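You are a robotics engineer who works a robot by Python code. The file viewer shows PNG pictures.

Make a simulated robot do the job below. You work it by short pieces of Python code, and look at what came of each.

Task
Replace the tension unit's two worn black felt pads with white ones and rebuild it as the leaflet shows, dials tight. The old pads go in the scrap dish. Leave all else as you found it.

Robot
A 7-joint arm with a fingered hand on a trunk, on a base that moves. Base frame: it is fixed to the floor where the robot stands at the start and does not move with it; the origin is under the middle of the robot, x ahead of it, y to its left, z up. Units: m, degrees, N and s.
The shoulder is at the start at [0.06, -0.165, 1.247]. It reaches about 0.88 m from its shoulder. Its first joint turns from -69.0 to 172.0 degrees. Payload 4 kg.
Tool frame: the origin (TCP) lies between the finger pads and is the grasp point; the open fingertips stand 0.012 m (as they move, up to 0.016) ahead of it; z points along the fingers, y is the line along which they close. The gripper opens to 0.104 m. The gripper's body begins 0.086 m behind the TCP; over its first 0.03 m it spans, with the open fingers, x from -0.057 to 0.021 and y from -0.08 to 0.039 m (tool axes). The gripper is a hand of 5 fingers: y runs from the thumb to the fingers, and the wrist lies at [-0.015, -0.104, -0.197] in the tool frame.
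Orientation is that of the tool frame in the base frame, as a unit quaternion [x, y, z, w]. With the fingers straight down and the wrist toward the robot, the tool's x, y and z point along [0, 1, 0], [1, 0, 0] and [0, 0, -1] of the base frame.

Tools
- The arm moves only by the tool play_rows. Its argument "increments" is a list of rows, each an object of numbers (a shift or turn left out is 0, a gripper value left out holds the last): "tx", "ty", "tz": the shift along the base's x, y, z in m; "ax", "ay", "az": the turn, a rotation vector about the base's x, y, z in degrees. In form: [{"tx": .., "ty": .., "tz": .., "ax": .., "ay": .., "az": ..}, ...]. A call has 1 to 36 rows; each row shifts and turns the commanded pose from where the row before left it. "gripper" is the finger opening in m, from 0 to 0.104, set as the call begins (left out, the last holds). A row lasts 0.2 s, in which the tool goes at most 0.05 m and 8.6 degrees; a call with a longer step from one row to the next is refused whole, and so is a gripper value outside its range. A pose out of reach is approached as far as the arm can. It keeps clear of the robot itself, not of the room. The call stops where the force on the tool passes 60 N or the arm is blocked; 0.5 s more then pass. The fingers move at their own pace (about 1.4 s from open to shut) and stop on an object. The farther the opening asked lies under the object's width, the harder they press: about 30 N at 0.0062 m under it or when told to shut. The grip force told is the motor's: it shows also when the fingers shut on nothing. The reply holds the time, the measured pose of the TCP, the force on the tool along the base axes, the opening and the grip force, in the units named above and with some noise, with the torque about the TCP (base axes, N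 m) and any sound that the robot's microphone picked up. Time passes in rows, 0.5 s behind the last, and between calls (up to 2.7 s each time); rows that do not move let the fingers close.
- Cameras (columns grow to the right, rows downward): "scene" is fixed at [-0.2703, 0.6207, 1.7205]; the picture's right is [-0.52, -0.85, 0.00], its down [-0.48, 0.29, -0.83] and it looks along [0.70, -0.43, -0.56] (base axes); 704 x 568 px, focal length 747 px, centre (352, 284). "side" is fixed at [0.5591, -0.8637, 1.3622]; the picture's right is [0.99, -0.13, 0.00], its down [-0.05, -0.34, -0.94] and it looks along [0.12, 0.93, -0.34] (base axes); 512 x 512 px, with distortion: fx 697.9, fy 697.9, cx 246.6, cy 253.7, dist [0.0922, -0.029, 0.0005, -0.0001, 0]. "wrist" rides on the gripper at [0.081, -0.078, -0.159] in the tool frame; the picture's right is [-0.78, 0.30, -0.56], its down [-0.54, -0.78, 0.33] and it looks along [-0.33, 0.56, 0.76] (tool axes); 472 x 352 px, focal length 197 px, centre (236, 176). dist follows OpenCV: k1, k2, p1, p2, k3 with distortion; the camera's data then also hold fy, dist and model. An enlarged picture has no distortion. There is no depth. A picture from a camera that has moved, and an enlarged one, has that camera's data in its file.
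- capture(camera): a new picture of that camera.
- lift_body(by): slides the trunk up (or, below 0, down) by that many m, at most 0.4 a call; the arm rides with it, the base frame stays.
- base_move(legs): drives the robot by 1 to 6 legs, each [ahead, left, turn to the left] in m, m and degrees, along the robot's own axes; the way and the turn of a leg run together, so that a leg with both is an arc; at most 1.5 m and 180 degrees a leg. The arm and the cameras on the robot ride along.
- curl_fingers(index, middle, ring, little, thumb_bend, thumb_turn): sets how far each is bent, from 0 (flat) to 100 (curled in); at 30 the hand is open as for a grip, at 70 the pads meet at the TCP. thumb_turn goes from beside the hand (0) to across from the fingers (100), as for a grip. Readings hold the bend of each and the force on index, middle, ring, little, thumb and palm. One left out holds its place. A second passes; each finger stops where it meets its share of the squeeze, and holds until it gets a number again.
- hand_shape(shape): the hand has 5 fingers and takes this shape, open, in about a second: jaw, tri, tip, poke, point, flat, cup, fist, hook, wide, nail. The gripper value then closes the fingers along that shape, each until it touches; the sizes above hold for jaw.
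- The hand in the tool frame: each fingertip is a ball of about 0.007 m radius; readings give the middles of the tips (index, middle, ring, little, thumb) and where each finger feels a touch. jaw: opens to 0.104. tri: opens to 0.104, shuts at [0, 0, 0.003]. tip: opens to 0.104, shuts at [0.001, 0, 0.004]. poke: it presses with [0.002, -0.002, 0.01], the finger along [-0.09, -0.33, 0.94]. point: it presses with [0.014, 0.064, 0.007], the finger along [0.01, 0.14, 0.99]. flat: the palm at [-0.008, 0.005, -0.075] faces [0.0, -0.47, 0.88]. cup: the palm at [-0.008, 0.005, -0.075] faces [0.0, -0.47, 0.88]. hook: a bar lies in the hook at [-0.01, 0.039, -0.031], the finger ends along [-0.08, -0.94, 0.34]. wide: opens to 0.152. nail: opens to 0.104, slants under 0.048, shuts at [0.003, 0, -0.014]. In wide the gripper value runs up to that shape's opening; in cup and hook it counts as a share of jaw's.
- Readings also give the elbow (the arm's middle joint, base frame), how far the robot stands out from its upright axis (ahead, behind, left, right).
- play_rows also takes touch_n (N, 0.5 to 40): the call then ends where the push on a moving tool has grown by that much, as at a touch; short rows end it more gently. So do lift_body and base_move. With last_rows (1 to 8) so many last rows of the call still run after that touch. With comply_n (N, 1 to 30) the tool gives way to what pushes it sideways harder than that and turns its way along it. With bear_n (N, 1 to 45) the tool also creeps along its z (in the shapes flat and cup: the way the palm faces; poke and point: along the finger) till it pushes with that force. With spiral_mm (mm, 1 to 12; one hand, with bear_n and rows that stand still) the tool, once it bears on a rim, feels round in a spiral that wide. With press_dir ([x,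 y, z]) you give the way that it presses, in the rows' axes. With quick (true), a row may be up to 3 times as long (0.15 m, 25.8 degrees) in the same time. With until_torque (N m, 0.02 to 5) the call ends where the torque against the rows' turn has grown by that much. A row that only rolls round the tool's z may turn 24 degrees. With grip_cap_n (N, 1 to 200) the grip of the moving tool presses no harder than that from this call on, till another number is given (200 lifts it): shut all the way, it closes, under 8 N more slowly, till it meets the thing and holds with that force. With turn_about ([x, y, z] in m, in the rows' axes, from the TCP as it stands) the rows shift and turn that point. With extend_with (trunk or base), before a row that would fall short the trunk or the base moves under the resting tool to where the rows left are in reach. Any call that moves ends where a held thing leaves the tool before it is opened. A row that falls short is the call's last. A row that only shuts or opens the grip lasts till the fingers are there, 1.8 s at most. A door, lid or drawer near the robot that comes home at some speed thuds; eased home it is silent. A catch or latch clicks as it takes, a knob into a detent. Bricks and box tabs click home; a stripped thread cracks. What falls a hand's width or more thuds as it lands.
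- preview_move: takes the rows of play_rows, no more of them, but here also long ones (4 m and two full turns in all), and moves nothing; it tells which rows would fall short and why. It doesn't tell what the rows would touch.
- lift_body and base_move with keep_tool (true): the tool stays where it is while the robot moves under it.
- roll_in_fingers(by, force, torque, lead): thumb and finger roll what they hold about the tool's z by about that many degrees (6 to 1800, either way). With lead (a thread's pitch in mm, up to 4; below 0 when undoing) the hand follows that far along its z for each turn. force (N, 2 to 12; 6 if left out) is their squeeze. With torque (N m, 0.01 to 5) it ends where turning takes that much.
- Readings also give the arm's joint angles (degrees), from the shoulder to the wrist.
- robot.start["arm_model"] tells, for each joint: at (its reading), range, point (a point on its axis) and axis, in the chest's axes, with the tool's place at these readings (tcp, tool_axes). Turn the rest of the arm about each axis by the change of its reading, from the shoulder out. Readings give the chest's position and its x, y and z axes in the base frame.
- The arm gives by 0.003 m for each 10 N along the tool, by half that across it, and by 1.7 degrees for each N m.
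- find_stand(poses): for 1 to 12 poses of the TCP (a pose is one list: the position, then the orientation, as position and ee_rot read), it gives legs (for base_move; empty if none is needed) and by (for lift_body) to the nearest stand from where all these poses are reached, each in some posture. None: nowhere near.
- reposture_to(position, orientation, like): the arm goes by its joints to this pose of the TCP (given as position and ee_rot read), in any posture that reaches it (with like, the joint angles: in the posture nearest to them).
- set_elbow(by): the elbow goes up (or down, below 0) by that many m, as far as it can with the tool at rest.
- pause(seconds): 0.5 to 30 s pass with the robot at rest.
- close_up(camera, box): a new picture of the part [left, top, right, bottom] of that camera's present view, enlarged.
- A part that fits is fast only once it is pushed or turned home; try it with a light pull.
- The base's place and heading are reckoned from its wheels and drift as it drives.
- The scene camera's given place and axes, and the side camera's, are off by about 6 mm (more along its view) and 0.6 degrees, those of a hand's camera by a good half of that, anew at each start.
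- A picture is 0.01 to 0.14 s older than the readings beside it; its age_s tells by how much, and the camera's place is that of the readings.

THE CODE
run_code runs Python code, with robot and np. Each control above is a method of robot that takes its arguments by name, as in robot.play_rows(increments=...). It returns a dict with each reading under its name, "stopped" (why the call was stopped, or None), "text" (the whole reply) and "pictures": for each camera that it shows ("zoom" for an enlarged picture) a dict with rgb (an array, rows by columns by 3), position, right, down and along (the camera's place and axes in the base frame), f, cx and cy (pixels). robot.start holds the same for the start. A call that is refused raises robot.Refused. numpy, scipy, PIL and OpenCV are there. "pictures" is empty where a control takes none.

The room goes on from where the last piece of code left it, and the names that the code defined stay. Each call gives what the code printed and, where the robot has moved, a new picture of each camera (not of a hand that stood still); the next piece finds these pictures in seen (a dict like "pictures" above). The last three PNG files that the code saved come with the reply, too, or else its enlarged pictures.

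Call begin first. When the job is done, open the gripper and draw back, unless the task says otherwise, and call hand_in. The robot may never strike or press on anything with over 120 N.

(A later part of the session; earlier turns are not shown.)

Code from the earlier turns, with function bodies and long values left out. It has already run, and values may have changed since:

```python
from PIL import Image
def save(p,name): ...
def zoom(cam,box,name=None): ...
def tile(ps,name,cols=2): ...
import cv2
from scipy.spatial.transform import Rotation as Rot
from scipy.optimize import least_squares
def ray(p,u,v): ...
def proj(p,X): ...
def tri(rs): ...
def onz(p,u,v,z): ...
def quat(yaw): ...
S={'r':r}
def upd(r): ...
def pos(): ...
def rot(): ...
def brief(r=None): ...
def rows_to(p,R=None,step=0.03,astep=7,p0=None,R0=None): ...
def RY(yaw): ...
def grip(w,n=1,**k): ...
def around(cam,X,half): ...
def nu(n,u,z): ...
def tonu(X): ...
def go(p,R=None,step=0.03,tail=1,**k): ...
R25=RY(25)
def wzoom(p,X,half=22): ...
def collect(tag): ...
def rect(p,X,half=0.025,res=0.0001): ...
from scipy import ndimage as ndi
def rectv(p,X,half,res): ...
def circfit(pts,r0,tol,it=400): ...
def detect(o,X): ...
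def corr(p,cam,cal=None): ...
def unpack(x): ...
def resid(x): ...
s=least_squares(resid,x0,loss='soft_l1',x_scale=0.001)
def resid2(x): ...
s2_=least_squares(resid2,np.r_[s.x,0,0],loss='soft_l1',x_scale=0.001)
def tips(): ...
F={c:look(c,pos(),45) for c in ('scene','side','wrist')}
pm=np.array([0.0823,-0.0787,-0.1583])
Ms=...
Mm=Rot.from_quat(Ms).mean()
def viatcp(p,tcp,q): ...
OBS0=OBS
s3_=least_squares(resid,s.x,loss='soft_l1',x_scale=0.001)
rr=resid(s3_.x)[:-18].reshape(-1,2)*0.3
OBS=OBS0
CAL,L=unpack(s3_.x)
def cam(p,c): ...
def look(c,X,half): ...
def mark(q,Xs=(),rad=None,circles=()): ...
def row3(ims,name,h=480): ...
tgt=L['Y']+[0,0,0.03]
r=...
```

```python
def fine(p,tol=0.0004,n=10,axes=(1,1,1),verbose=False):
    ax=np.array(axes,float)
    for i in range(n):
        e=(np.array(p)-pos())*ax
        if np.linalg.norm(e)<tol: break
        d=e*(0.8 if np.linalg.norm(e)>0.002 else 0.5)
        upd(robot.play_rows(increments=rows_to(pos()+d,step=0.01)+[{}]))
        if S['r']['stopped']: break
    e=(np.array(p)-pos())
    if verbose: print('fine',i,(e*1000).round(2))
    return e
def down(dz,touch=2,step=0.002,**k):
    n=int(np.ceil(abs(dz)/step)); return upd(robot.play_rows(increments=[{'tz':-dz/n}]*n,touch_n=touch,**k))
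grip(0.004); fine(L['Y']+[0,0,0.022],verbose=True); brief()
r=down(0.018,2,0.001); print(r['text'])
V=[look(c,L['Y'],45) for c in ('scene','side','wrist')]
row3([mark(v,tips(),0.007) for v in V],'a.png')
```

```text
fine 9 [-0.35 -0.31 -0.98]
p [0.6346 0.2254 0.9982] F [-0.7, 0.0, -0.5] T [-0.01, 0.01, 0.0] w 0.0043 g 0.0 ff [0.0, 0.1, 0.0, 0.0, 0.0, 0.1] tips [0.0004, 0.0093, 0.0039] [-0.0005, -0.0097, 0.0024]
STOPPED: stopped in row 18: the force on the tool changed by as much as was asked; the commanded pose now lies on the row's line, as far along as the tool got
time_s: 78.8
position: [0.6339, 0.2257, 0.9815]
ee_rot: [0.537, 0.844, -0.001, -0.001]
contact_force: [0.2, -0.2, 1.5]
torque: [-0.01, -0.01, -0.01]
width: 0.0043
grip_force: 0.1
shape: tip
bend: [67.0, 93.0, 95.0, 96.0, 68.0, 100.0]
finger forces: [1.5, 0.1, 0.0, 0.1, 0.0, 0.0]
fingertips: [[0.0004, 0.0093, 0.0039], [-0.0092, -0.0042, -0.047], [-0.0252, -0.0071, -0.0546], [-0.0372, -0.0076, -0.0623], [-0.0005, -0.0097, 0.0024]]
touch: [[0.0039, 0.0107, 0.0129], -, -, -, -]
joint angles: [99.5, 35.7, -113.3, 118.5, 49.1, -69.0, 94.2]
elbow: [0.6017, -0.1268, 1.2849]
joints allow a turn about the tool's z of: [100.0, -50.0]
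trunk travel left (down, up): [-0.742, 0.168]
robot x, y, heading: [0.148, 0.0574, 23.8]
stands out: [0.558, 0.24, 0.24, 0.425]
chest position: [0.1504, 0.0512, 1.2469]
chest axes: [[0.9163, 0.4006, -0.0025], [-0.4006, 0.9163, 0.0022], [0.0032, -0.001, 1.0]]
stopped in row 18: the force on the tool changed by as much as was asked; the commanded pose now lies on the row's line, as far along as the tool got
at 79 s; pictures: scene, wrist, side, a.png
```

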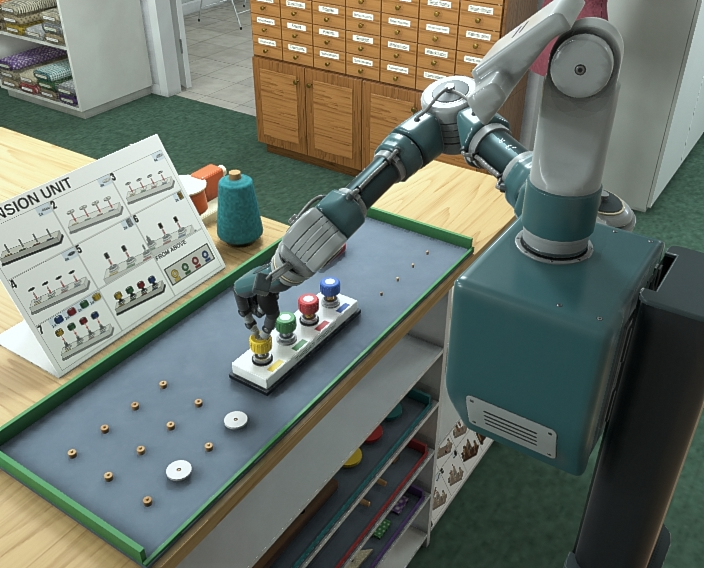

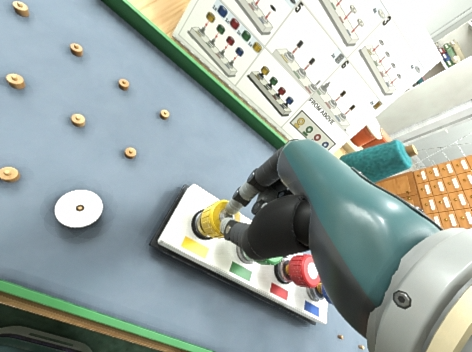

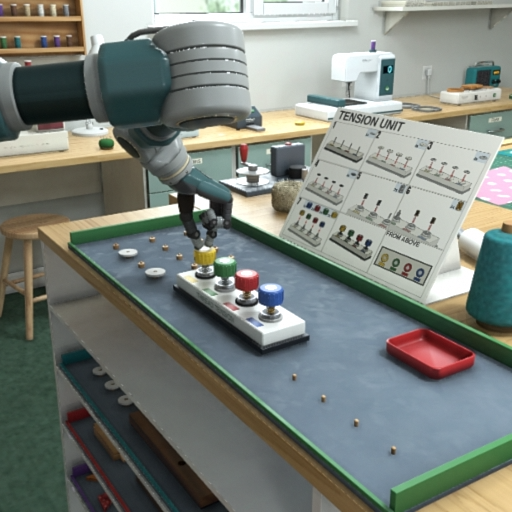

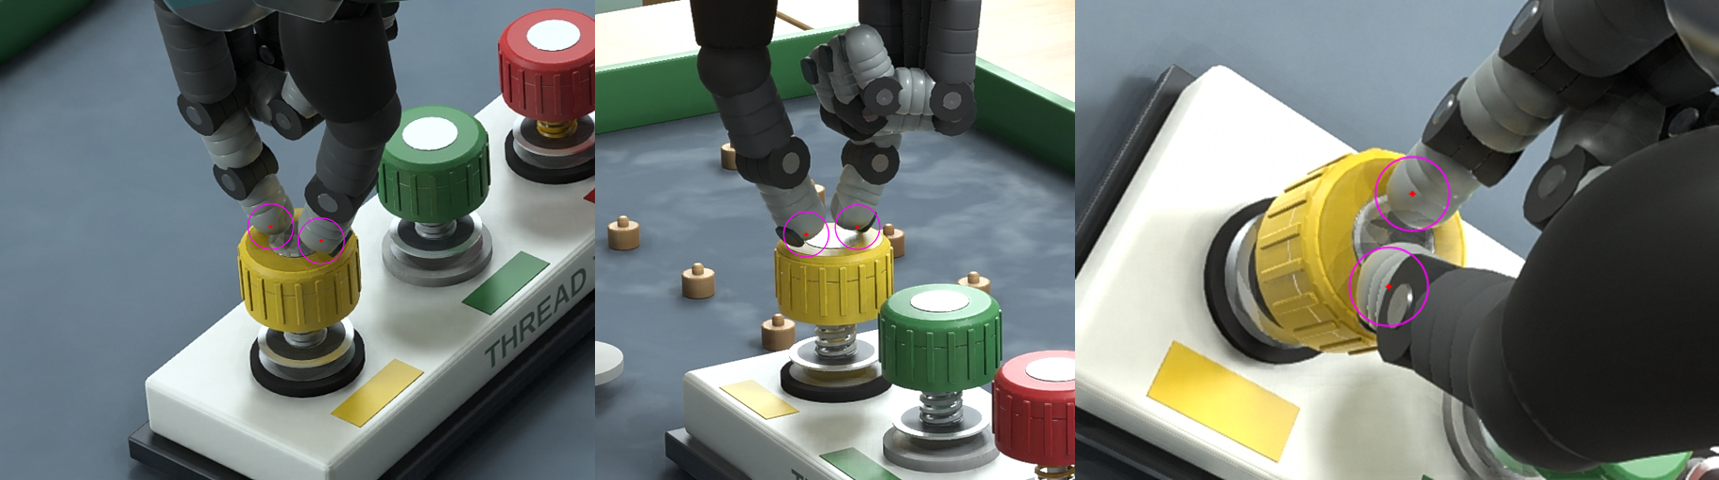

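```python
OBS=[dict(o,p=viatcp(o['p'],o['tcp'],o['q'])) if o['cam']=='wrist' else o for o in OBS0]
def resid4(x):
    cal,L=unpack(x)
    return np.r_[resid(x),(L['Y'][2]-0.9708)/0.0001,(L['W1'][2]-L['W2'][2])/0.0002,[(L[k][2]-L['Y'][2])/0.0005 for k in 'GRB']]
s4_=least_squares(resid4,s3_.x,loss='soft_l1',x_scale=0.001); CAL,L=unpack(s4_.x); print(s4_.cost,CAL,L)
def recam(v): 
    q=dict(v); q.update(v['raw']); return cam(q,v['cam'])
V=[recam(v) for v in V]
im1=[mark(v,tips(),0.007) for v in V]
go(pos()+[0,0,0.012],step=0.01); grip(0.052)
fine(L['Y']+[0,0,0.016],tol=0.0006,verbose=True)
V=[look(c,L['Y']+[0,0,-0.01],45) for c in ('scene','side','wrist')]
row3(im1,'a.png');row3([mark(v,tips(),0.007) for v in V],'b.png');brief()
```

```text
36.5465800005904 {'wrist': array([0.0006, 0.0003, 0.0044, 0.0098, 0.0094, 0.006 ]), 'scene': array([ 0.0004, -0.0004,  0.0015,  0.0137,  0.0146,  0.0189]), 'side': array([-0.0164,  0.0059, -0.0057, -0.0005,  0.0136,  0.0071])} {'Y': array([0.6341, 0.2251, 0.9708]), 'G': array([0.6601, 0.1644, 0.9711]), 'R': array([0.6867, 0.104 , 0.9709]), 'B': array([0.7129, 0.0436, 0.971 ]), 'W1': array([0.5517, 0.3158, 0.9004]), 'W2': array([0.5025, 0.4294, 0.9004])}
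fine 5 [0.25 0.06 0.  ]
p [0.6339 0.225  0.9868] F [-0.3, 0.1, 0.5] T [0.01, 0.01, -0.04] w 0.0501 g 0.2 ff [0.1, 0.0, 0.0, 0.0, 0.0, 0.1] tips [0.0005, 0.0327, 0.0039] [0.0002, -0.0334, 0.0027]
at 84 s; pictures: scene, wrist, side, a.png, b.png
```

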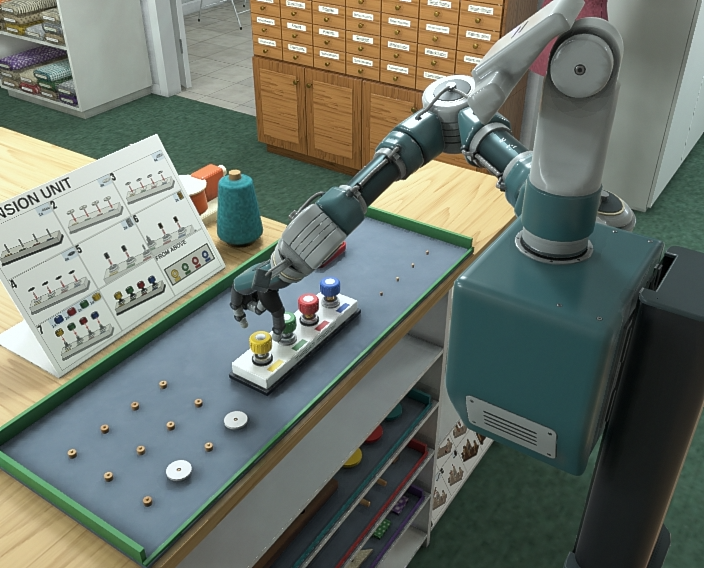

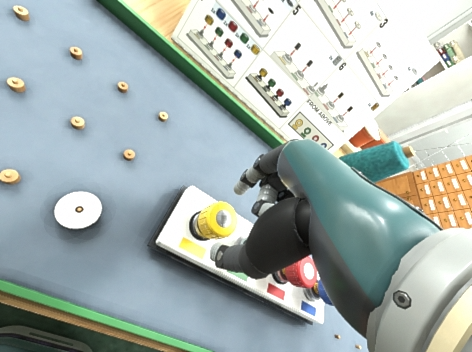

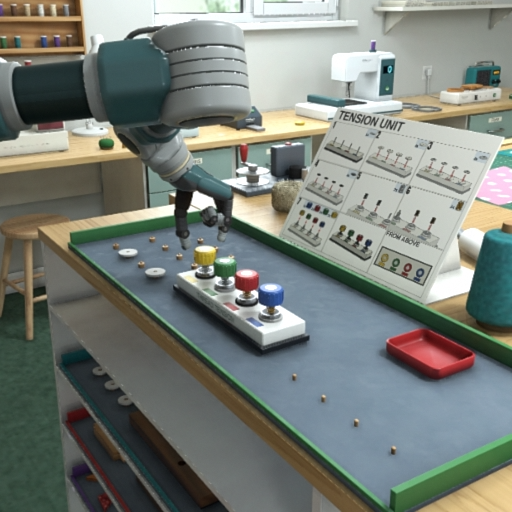

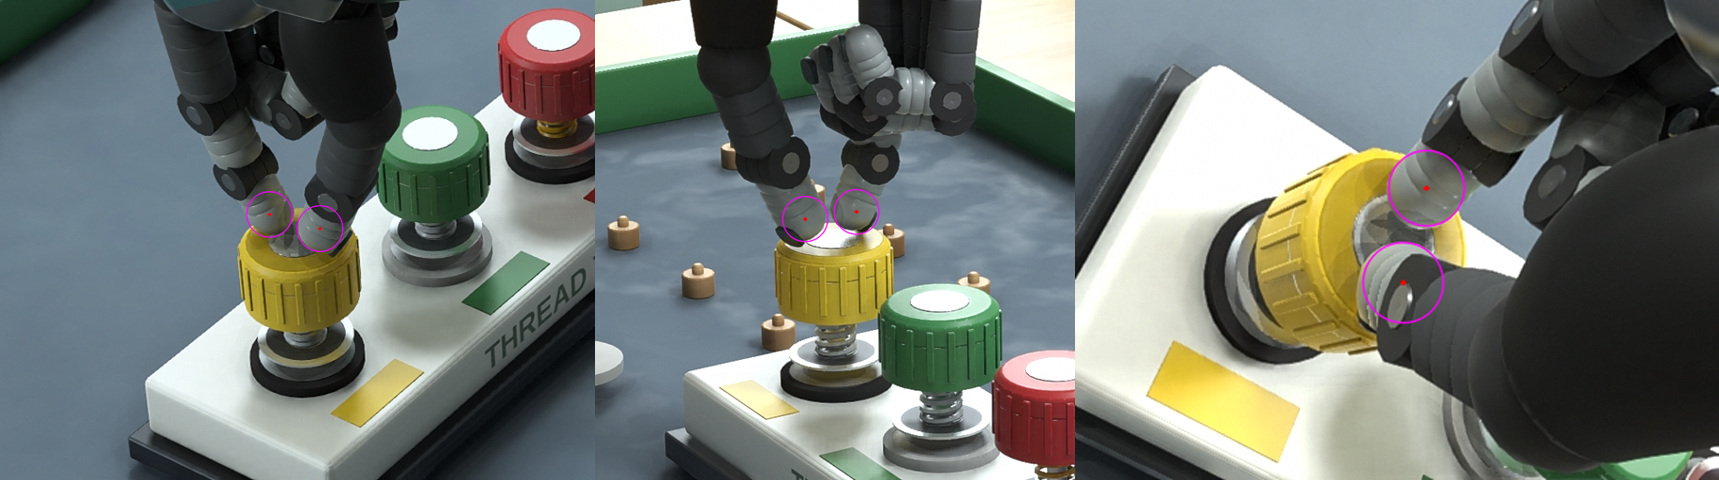

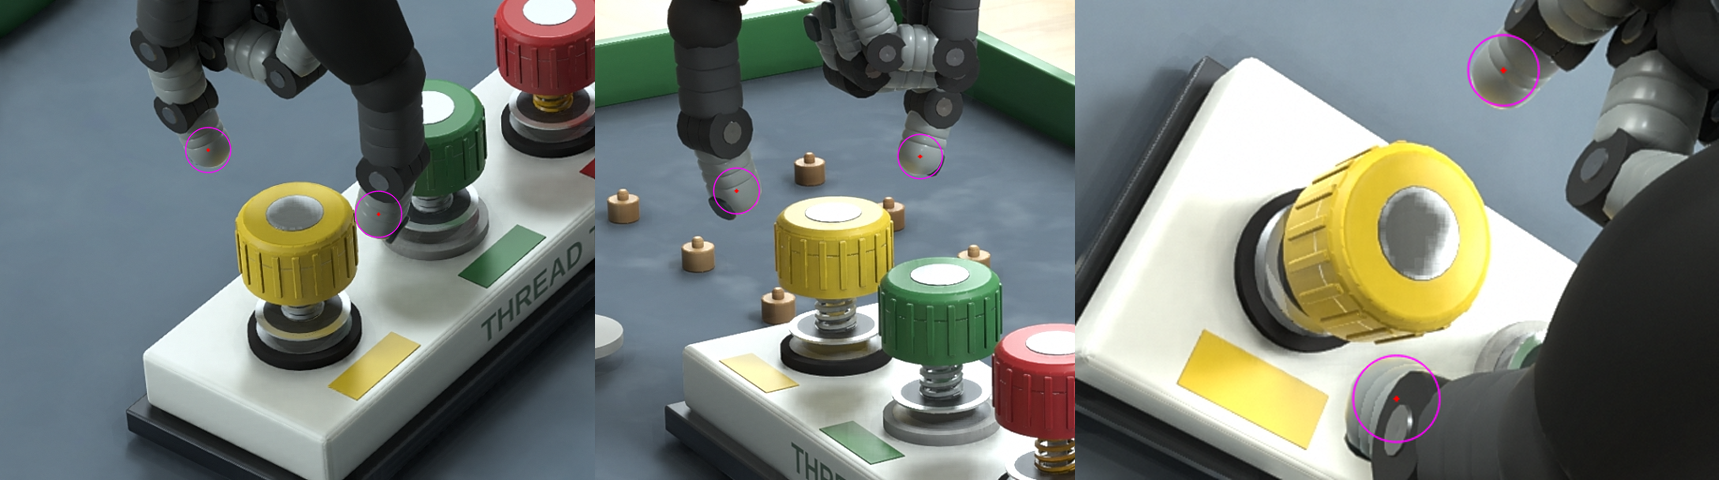

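```python
REF={(k,c):look(c,L[k]+[0,0,-0.024],24 if c=='side' else 26) for k in 'YGRB' for c in ('side','scene')}
r=down(0.0228,4,0.004); fine(L['Y']+[0,0,-0.0068],tol=0.0006,verbose=True); brief()
r=upd(robot.roll_in_fingers(by=-180,force=8,lead=-1.5)); print(r['text'])
V=[look(c,L['Y']+[0,0,-0.01],45) for c in ('scene','side','wrist')]
row3([mark(v,tips()) for v in V],'a.png')
row3([REF['Y','side'],look('side',L['Y']+[0,0,-0.024],24)],'b.png',512)
```

```text
fine 9 [-1.85  0.16  1.4 ]
p [0.636  0.2249 0.9626] F [0.2, 1.2, -0.2] T [-0.01, 0.0, 0.01] w 0.0501 g 0.1 ff [0.0, 0.0, 0.0, 0.0, 0.0, 0.0] tips [0.0005, 0.0327, 0.0039] [0.0002, -0.0334, 0.0027]
time_s: 130.3
position: [0.6355, 0.2249, 0.9631]
ee_rot: [0.542, 0.84, -0.002, 0.009]
contact_force: [0.6, 1.0, 1.5]
mean force: [-0.45, 0.03, 0.15]
torque: [0.01, -0.03, -0.05]
width: 0.0391
grip_force: 0.0
shape: tip
bend: [53.0, 93.0, 95.0, 97.0, 56.0, 100.0]
finger forces: [0.0, 0.0, 0.0, 0.0, 0.1, 0.0]
fingertips: [[0.0002, 0.0287, 0.0043], [-0.0095, -0.0035, -0.0474], [-0.0248, -0.0066, -0.0563], [-0.0353, -0.0097, -0.0624], [0.0016, -0.0288, 0.0035]]
joint angles: [81.8, 38.0, -96.6, 117.4, 40.9, -79.0, 85.8]
elbow: [0.5989, -0.1416, 1.204]
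trunk travel left (down, up): [-0.742, 0.168]
robot x, y, heading: [0.148, 0.0574, 23.8]
stands out: [0.567, 0.24, 0.24, 0.427]
chest position: [0.151, 0.0529, 1.2484]
chest axes: [[0.9162, 0.4007, -0.0026], [-0.4007, 0.9162, 0.0021], [0.0033, -0.0009, 1.0]]
fingers rolled: -180.0
strokes: 4
at 130 s; pictures: scene, wrist, side, a.png, b.png
```

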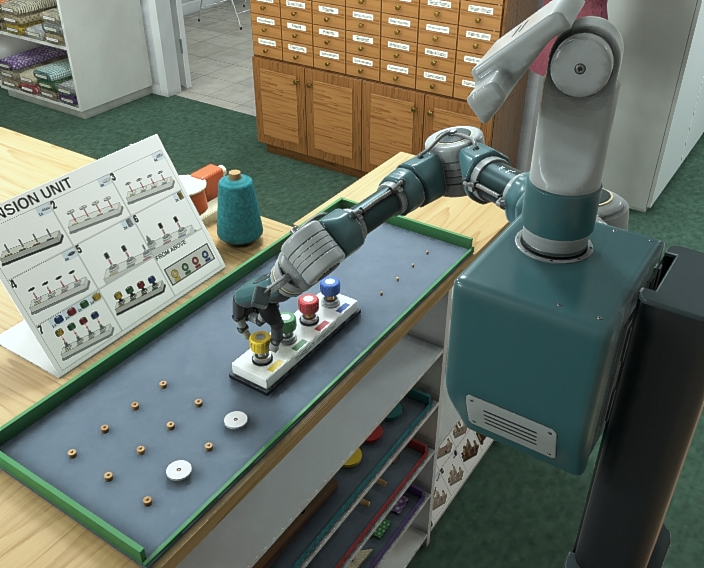

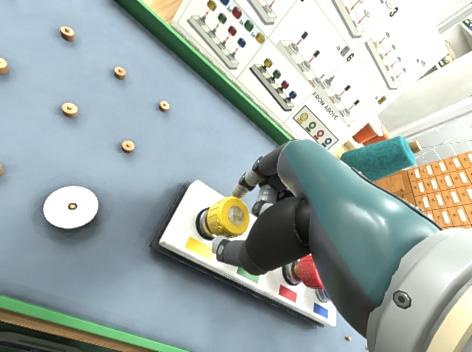

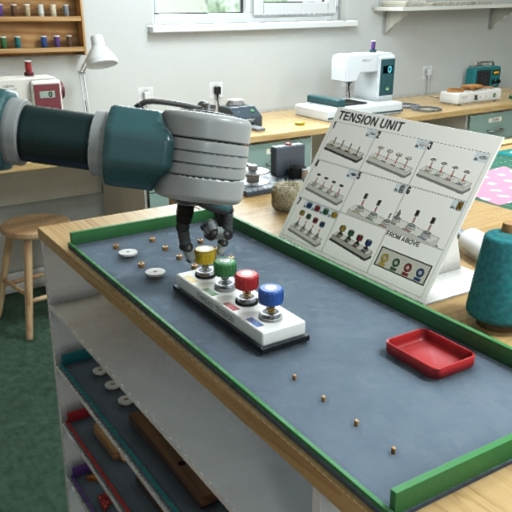

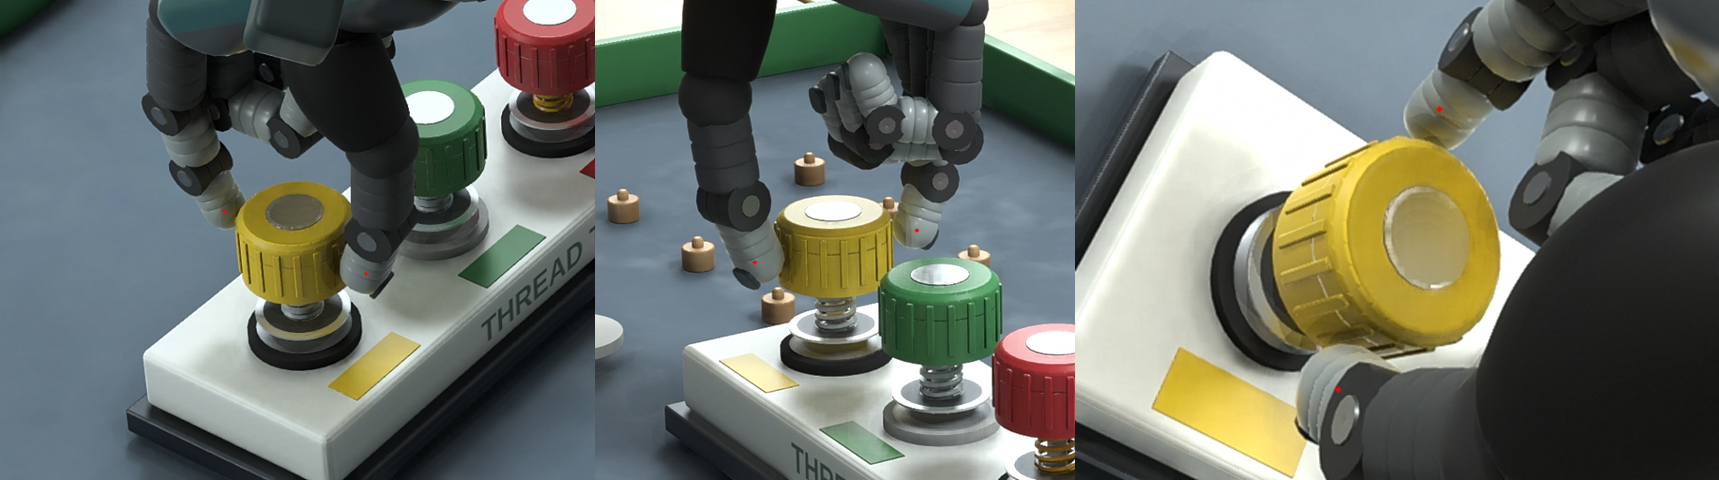

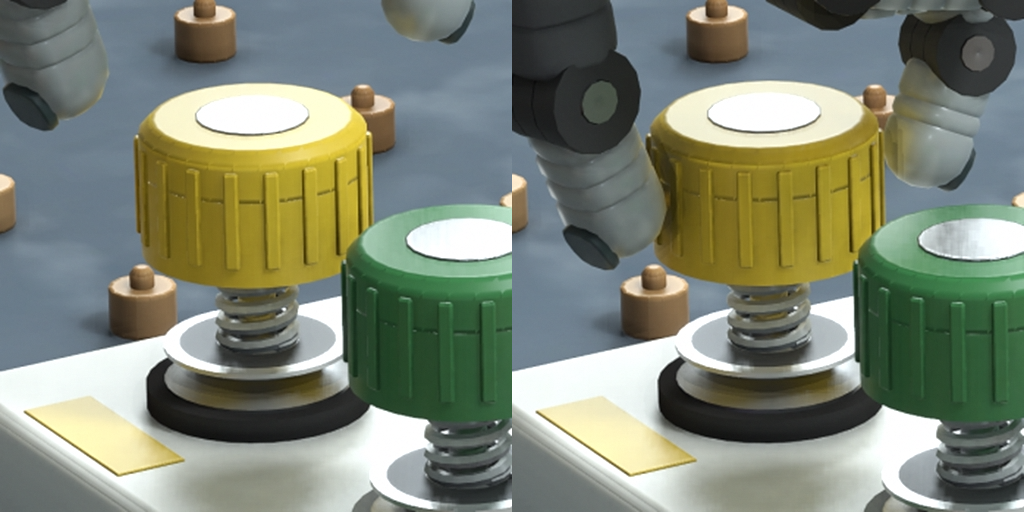

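```python
def capc(v,k):
    # centre of the light cap in a side view -> height on the post's axis
    im=np.asarray(v['rgb']).astype(float); c0=proj(v,L[k])
    m=(im.max(2)-im.min(2)<30)&(im.mean(2)>120); m=ndi.binary_opening(m,iterations=2)
    lab,n=ndi.label(m); best=None
    for j in range(1,n+1):
        mm=lab==j
        if not 1500<mm.sum()<5000: continue
        c=np.array(ndi.center_of_mass(mm))[::-1]+0.5
        if abs(c[0]-c0[0])<20 and (best is None or abs(c[1]-c0[1])<abs(best[1]-c0[1])): best=c
    if best is None: return None
    o,d=ray(v,*best); t=((L[k]-o)[:2]@d[:2])/(d[:2]@d[:2]); return o+t*d
print(capc(REF['Y','side'],'Y'),capc(look('side',L['Y']+[0,0,-0.024],24),'Y'))
r=upd(robot.roll_in_fingers(by=-360,force=8,lead=-1.0)); print(r['text'])
v=look('side',L['Y']+[0,0,-0.024],24);print(capc(v,'Y'))
row3([REF['Y','side'],v],'b.png',512)
```

```text
[0.6342 0.225  0.9709] None
time_s: 165.2
position: [0.634, 0.2239, 0.9638]
ee_rot: [0.837, -0.547, 0.008, 0.004]
contact_force: [0.4, 0.0, 0.9]
mean force: [-0.07, -0.03, -0.39]
torque: [-0.01, 0.0, -0.04]
width: 0.0397
grip_force: 0.1
shape: tip
bend: [53.0, 93.0, 95.0, 96.0, 54.0, 100.0]
finger forces: [0.1, 0.0, 0.1, 0.0, 0.0, 0.1]
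fingertips: [[0.0002, 0.0287, 0.0043], [-0.0095, -0.0035, -0.0474], [-0.0248, -0.0066, -0.0563], [-0.0359, -0.008, -0.0612], [0.0006, -0.0277, 0.0036]]
joint angles: [78.3, 16.4, -84.0, 64.6, 106.6, -112.3, -126.9]
elbow: [0.5953, -0.0146, 1.1797]
trunk travel left (down, up): [-0.739, 0.171]
robot x, y, heading: [0.1479, 0.0574, 23.8]
stands out: [0.682, 0.24, 0.24, 0.316]
chest position: [0.151, 0.0534, 1.2462]
chest axes: [[0.9162, 0.4006, -0.0033], [-0.4006, 0.9162, 0.0015], [0.0036, -0.0001, 1.0]]
fingers rolled: -360.0
strokes: 5
[0.6342 0.225  0.9724]
at 165 s; pictures: scene, wrist, side, b.png
```

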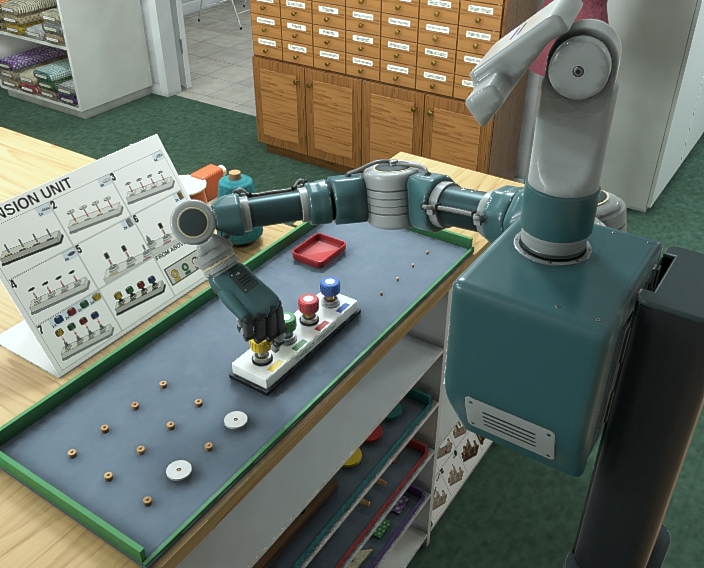

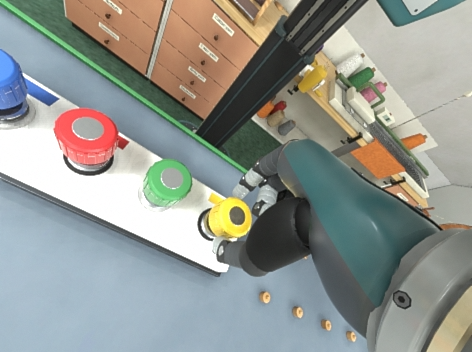

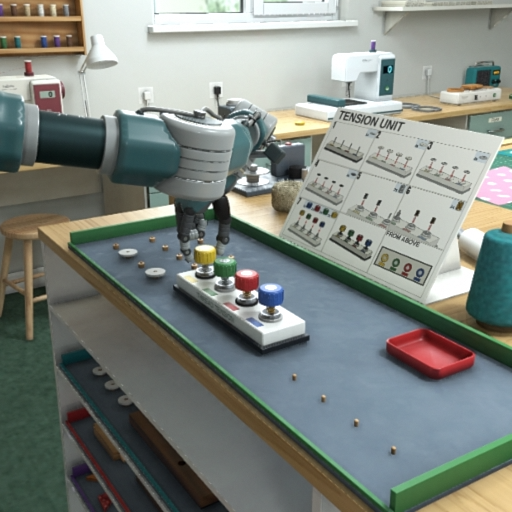

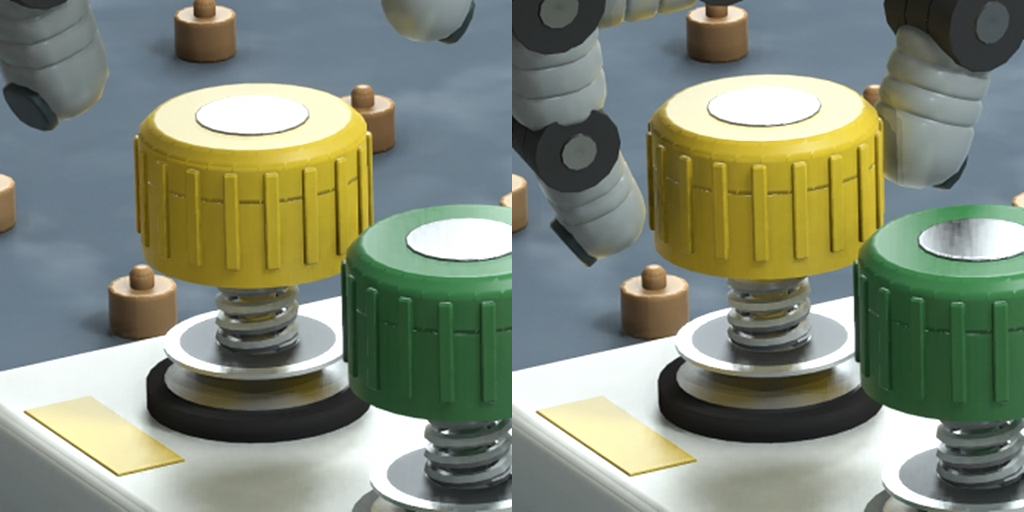

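```python
def yaw():
    y=rot().apply([0,1,0]); return np.degrees(np.arctan2(y[1],y[0]))
grip(0.048); go(pos()+[0,0,0.04],step=0.01); print(yaw())
rows=[{'az':-7.2}]*25
print(robot.preview_move(increments=rows)['text'])
r=upd(robot.play_rows(increments=rows+[{}])); print(yaw(),r['joint angles'],r['elbow'])
r=upd(robot.set_elbow(by=1.31-r['elbow'][2])); r=go(L['Y']+[0,0,0.03],R25); print(r['text'])
```

```text
-156.33015170268524
every row is in reach
fingertips at the last pose, as now bent (base frame): [[0.661, 0.237, 0.999], [0.634, 0.214, 1.051], [0.637, 0.198, 1.059], [0.641, 0.187, 1.065], [0.604, 0.211, 1.001]]
23.417818457645453 [95.9, 38.5, -104.2, 119.9, 51.1, -74.6, 90.5] [0.6037, -0.1421, 1.2675]
time_s: 174.6
position: [0.6332, 0.2255, 0.9992]
ee_rot: [0.536, 0.844, -0.001, -0.001]
contact_force: [1.0, -0.8, -0.4]
torque: [-0.01, 0.02, 0.01]
width: 0.0462
grip_force: 0.1
shape: tip
bend: [51.0, 93.0, 95.0, 96.0, 53.0, 100.0]
finger forces: [0.0, 0.0, 0.0, 0.0, 0.0, 0.0]
fingertips: [[0.0001, 0.0305, 0.004], [-0.0095, -0.0035, -0.0474], [-0.0248, -0.0066, -0.0563], [-0.0359, -0.008, -0.0612], [0.0003, -0.0317, 0.0031]]
joint angles: [104.1, 35.7, -114.2, 119.3, 52.9, -68.3, 93.5]
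elbow: [0.5969, -0.1301, 1.3034]
joints allow a turn about the tool's z of: [100.0, -50.0]
trunk travel left (down, up): [-0.739, 0.171]
robot x, y, heading: [0.1479, 0.0574, 23.8]
stands out: [0.567, 0.24, 0.24, 0.425]
chest position: [0.1499, 0.0524, 1.2414]
chest axes: [[0.9162, 0.4006, -0.0026], [-0.4006, 0.9162, 0.0021], [0.0033, -0.0008, 1.0]]
at 175 s; pictures: scene, wrist, side
```

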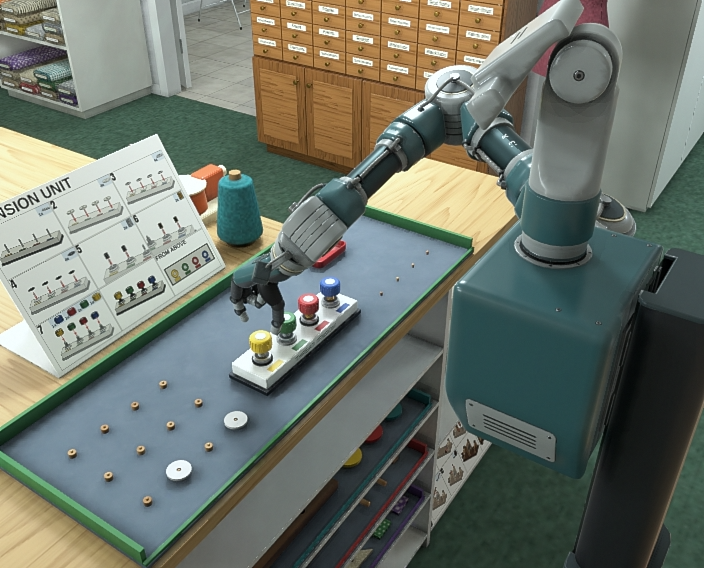

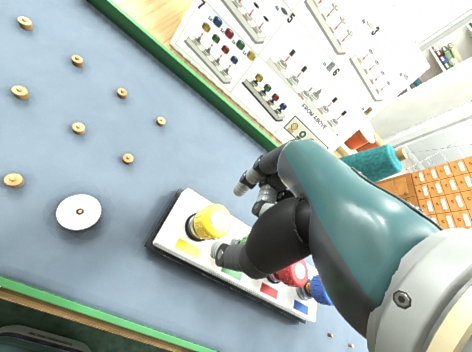

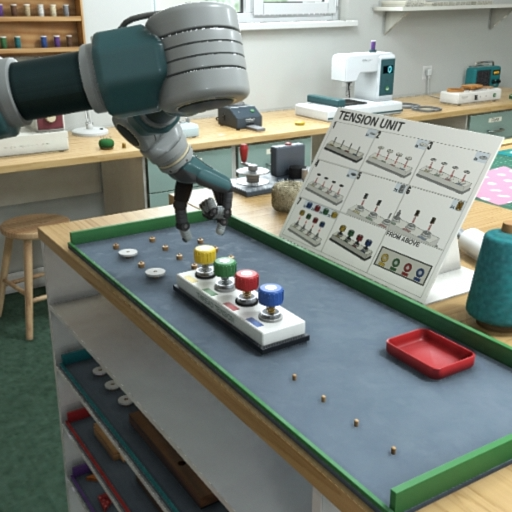

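```python
def P(rows,**k): return upd(robot.play_rows(increments=rows,**k))
def Q(rows,**k):
    r=robot.play_rows(increments=rows,**k); S['r']=r; return r
def turn(a,dz=0,step=7.5,tail=1,**k):
    n=int(np.ceil(abs(a)/step)); return P([{'az':a/n,'tz':dz/n}]*n+[{}]*tail,**k)
def mf(n=3):
    r=Q([{}]*n); return np.array(r['mean force'])
def pulltest(d=0.004,f=3):
    z0=pos()[2]; r=Q([{'tz':0.0005}]*int(d/0.0005),touch_n=f); F=mf()
    return (r['stopped'] is None and F[2]>-1.5),pos()[2]-z0,F
def undo_stroke(k,ztop,a0=-20,a=90):
    C=np.r_[L[k][:2],ztop-0.0068]
    go(C,RY(a0)); fine(C,tol=0.0008,n=5)
    r=P([{}],gripper=0.0,grip_cap_n=7); F0=mf(); w=S['r']['width']
    r=turn(a,a/360*0.001); F1=mf(); T=S['r']['torque']
    off,dz,F2=pulltest()
    print(k,'w',w,S['r']['width'],'F0',F0,'F1',F1,'T',T,'pull',off,round(dz,4),F2,'el',S['r']['elbow'][2])
    if off: return True
    P([{'tz':-dz},{}]); grip(0.046)
    return False
zt=0.9724
go(np.r_[L['Y'][:2],zt-0.0068],step=0.01)
for i in range(4):
    off=undo_stroke('Y',zt)
    if off: break
    zt+=0.00025
v=look('side',L['Y']+[0,0,-0.024],24);print(capc(v,'Y'))
row3([REF['Y','side'],v],'b.png',512)
```

```text
Y w 0.0303 0.0286 F0 [ 2.59 -0.42 -0.39] F1 [2.21 0.9  0.12] T [0.02, -0.01, -0.06] pull False 0.0003 [ 2.51  0.66 -0.06] el 1.3064
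Y w 0.0334 0.0334 F0 [-0.57  0.3  -0.08] F1 [1.28 1.21 0.45] T [0.0, 0.0, -0.03] pull False 0.001 [ 0.97 -0.23 -0.36] el 1.3131
Y w 0.0311 0.0305 F0 [ 0.93 -0.86  0.37] F1 [1.37 2.37 0.14] T [-0.04, -0.01, -0.02] pull False 0.0002 [ 1.44  2.31 -0.14] el 1.2982
Y w 0.0306 0.0302 F0 [ 2.03 -1.48 -0.01] F1 [3.4  1.19 0.06] T [-0.02, -0.01, -0.01] pull False 0.0003 [ 3.18  1.15 -0.15] el 1.292
[0.6313 0.2253 0.956 ]
at 238 s; pictures: scene, wrist, side, b.png
```

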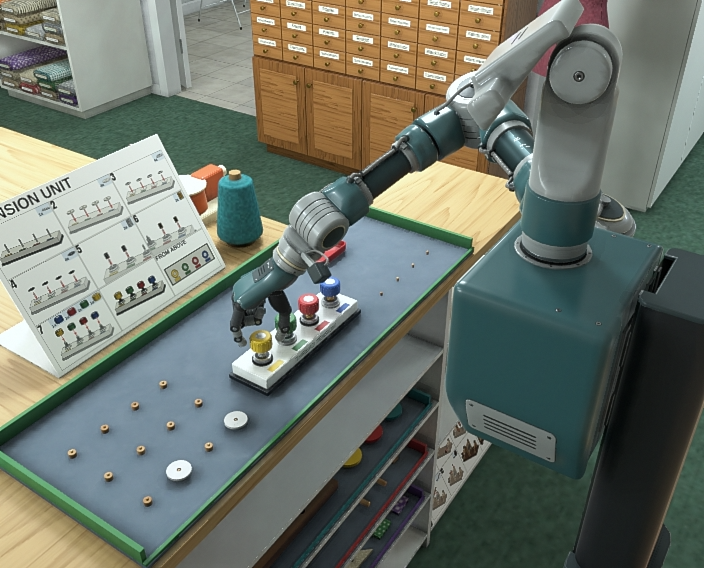

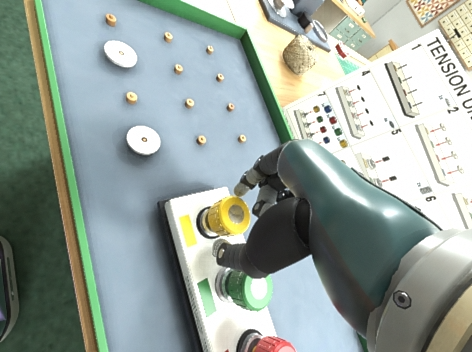

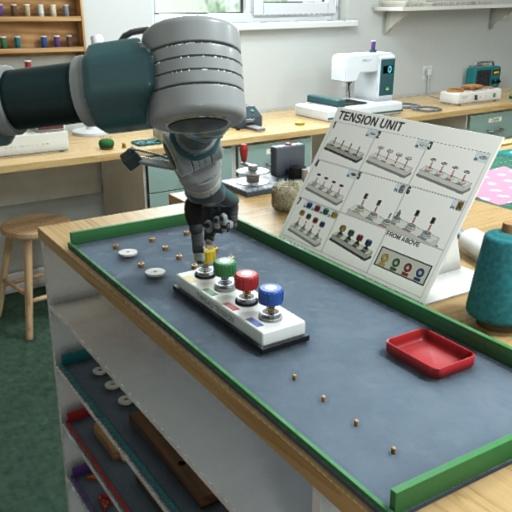

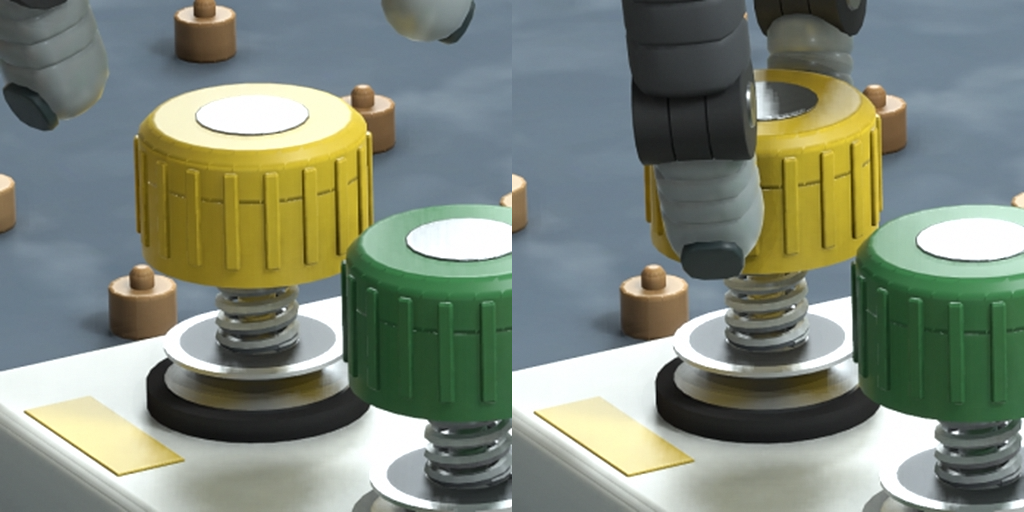

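```python
def relax(n=3,tol=1.0):
    for i in range(n):
        F=mf(); f=F[:2]
        if np.linalg.norm(f)<tol: break
        d=np.clip(f*0.00025,-0.0008,0.0008); P([{'tx':d[0],'ty':d[1]},{}])
    return F
OFF=np.array([0.0005,0,0])
def undo_stroke(k,ztop,a0=-25,a=90):
    C=np.r_[L[k][:2],ztop-0.0068]+OFF
    go(C,RY(a0)); fine(C,tol=0.0008,n=5)
    r=P([{}],gripper=0.0,grip_cap_n=7); F0=relax(); w=S['r']['width']; p0=pos()
    r=turn(a,a/360*0.001,step=5); F1=mf(); T=S['r']['torque']; p1=pos()
    off,dz,F2=pulltest(0.005,3.5)
    print(k,'w',w,S['r']['width'],'F0',F0,((p0-C)*1e3).round(1),'F1',F1,((p1-C)*1e3).round(1),'pull',off,round(dz,4),F2)
    if off: return True
    P([{'tz':-dz},{}]); grip(0.046)
    return False
for i in range(6):
    off=undo_stroke('Y',zt)
    if off: break
    zt+=0.00025
if not off: go(pos(),R25)
v=look('side',L['Y']+[0,0,-0.024],24);print(capc(v,'Y'))
row3([REF['Y','side'],v],'b.png',512)
```

```text
Y w 0.0299 0.0291 F0 [ 0.22 -0.75  0.44] [ 0.6 -0.8  0.2] F1 [ 0.27  2.89 -0.06] [0.1 0.1 0.7] pull False -0.0009 [-1.2   1.4  -0.27]
Y w 0.0304 0.0331 F0 [-0.65 -0.82  0.46] [0.2 0.2 0.6] F1 [-1.48  0.85 -0.08] [0.1 0.  0.2] pull False -0.0003 [-0.55  0.56 -1.5 ]
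Y w 0.0288 0.0288 F0 [ 1.89 -0.27  0.  ] [ 1.2 -0.1  0.7] F1 [-2.55  1.85  0.59] [-0.1  1.5  1.2] pull False 0.0008 [-1.84  2.94 -0.16]
Y w 0.0319 0.0319 F0 [0.13 0.19 0.03] [ 0.4  0.5 -0.2] F1 [-2.4   0.3   0.06] [0.1 0.7 0.6] pull False -0.0009 [-0.05  0.34  0.18]
Y w 0.0295 0.029 F0 [ 0.74 -0.27 -0.02] [ 0.9 -0.2 -0.5] F1 [-2.05  3.15  0.27] [-0.5  0.1 -0.1] pull False 0.0002 [-2.2   1.66 -0.06]
Y w 0.029 0.0287 F0 [ 0.28 -0.35  0.14] [ 0.6  0.1 -0. ] F1 [-0.42  0.13  0.08] [0.1 0.4 0.1] pull False 0.0005 [ 1.27  1.41 -0.56]
None
at 353 s; pictures: scene, wrist, side, b.png
```

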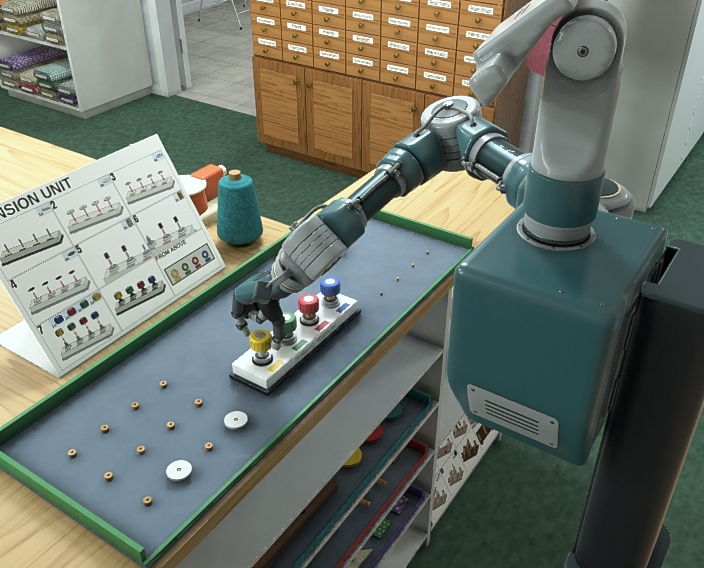

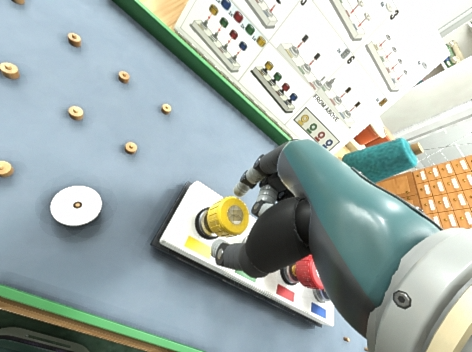

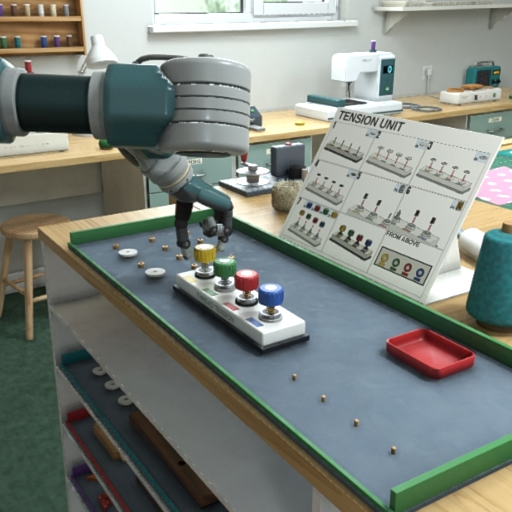

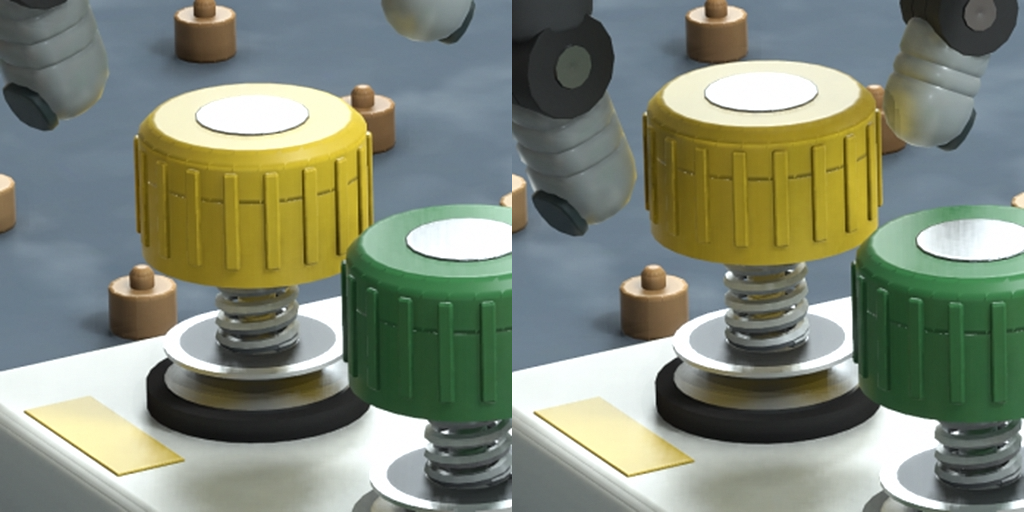

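```python
def dialtop(k):
    # height of the dial from the top edge of its outline, against the reference picture
    v=look('side',L[k]+[0,0,-0.024],24); out=[]
    for q in (REF[k,'side'],v):
        im=np.asarray(q['rgb']).astype(float); c=int(proj(q,L[k])[0])
        col=im[:,c-12:c+12].mean(1); g=col[:,0]-col[:,2]
        i=np.argmax(g[10:]>8)+10; out.append(i-1+(8-g[i-1])/(g[i]-g[i-1]))
    s=abs(proj(v,L[k]+[0,0,0.001])[1]-proj(v,L[k])[1])
    return (out[0]-out[1])/s,v
print(dialtop('Y')[0])
for i in range(6):
    off=undo_stroke('Y',zt)
    if off: break
    zt+=0.00025
    go(pos(),R25); print('rise',dialtop('Y')[0])
h,v=dialtop('Y'); print(h,S['r']['text'])
row3([REF['Y','side'],v],'b.png',512)
```

```text
3.743546807391932
Y w 0.033 0.032 F0 [ 0.01 -0.06  0.1 ] [ 0.3 -0.3  0.1] F1 [-0.96  0.86  0.27] [ 0.4 -1.1  0.7] pull True 0.0035 [-0.02 -0.05 -0.25]
8.488455214240947 time_s: 365.4
position: [0.6351, 0.224, 0.9723]
ee_rot: [0.218, 0.976, 0.001, -0.001]
contact_force: [0.3, 0.2, -0.2]
mean force: [-0.02, -0.05, -0.25]
torque: [0.01, 0.02, 0.0]
width: 0.032
grip_force: 6.7
shape: tip
bend: [58.0, 100.0, 100.0, 100.0, 58.0, 100.0]
finger forces: [6.1, 0.0, 0.1, 0.0, 6.1, 0.0]
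fingertips: [[-0.0006, 0.0226, 0.0041], [-0.0085, -0.0018, -0.0592], [-0.0247, -0.0046, -0.0645], [-0.0376, -0.0051, -0.0702], [0.0003, -0.0229, 0.0025]]
touch: [[-0.0004, 0.0182, 0.0034], -, -, -, [0.0013, -0.0183, 0.0026]]
joint angles: [98.1, 44.3, -114.5, 113.5, 62.2, -39.5, 42.6]
elbow: [0.5929, -0.1754, 1.2799]
joints allow a turn about the tool's z of: [140.0, -10.0]
trunk travel left (down, up): [-0.746, 0.164]
robot x, y, heading: [0.1479, 0.0574, 23.8]
stands out: [0.574, 0.24, 0.24, 0.467]
chest position: [0.1513, 0.0514, 1.2508]
chest axes: [[0.9162, 0.4007, -0.0027], [-0.4006, 0.9162, 0.0024], [0.0034, -0.0011, 1.0]]
at 365 s; pictures: scene, wrist, side, b.png
```

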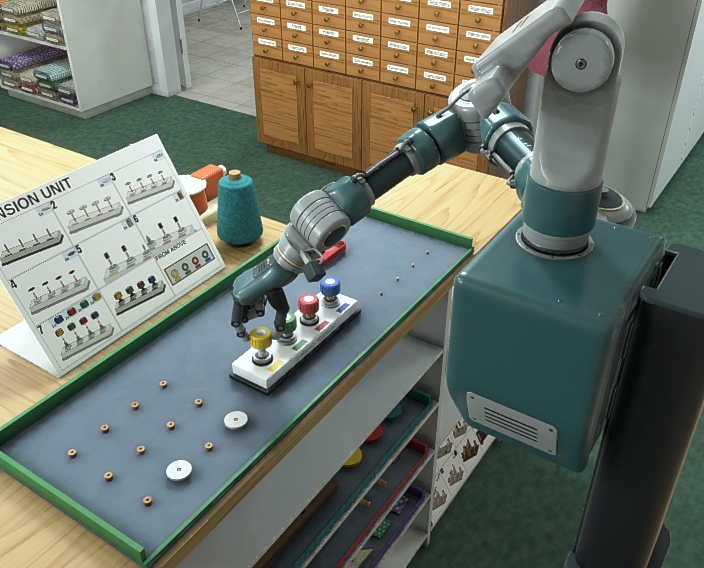

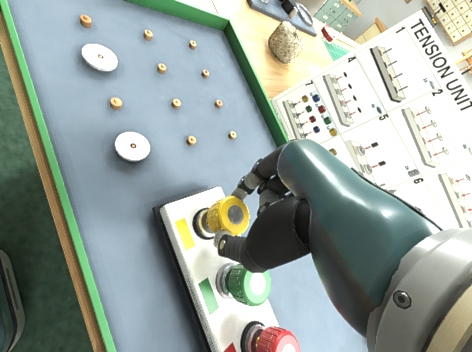

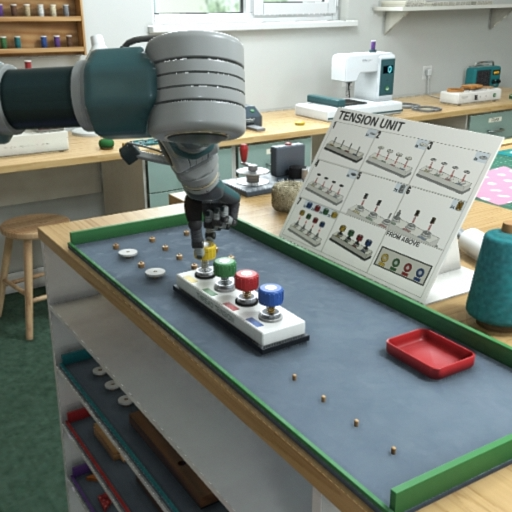

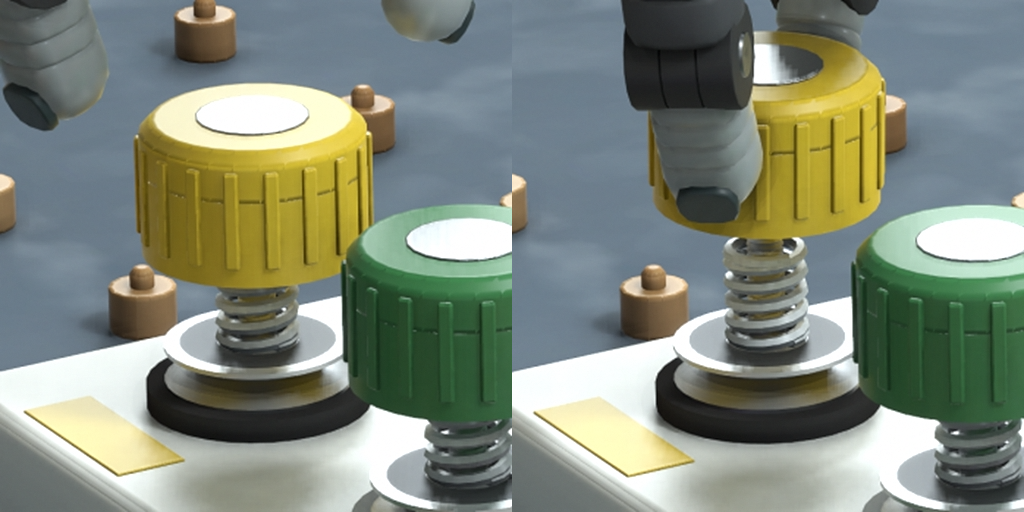

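```python
r=P([{'tz':0.002}]*8+[{'tz':0.005}]*5+[{}]); brief()
go(pos(),R25); 
V=[look(c,pos()+[0,0,-0.025],50) for c in ('scene','side','wrist')]
row3(V,'a.png')
row3([look('side',L['Y']+[0,0,-0.028],20),look('scene',L['Y']+[0,0,-0.028],22)],'b.png',600)
```

```text
p [0.636  0.2233 1.015 ] F [0.1, -0.3, -1.2] T [0.01, 0.0, 0.01] w 0.0302 g 6.9 ff [5.7, 0.0, 0.1, 0.1, 5.8, 0.1] tips [-0.0006, 0.0226, 0.0041] [0.0003, -0.0229, 0.0025]
at 370 s; pictures: scene, wrist, side, a.png, b.png
```

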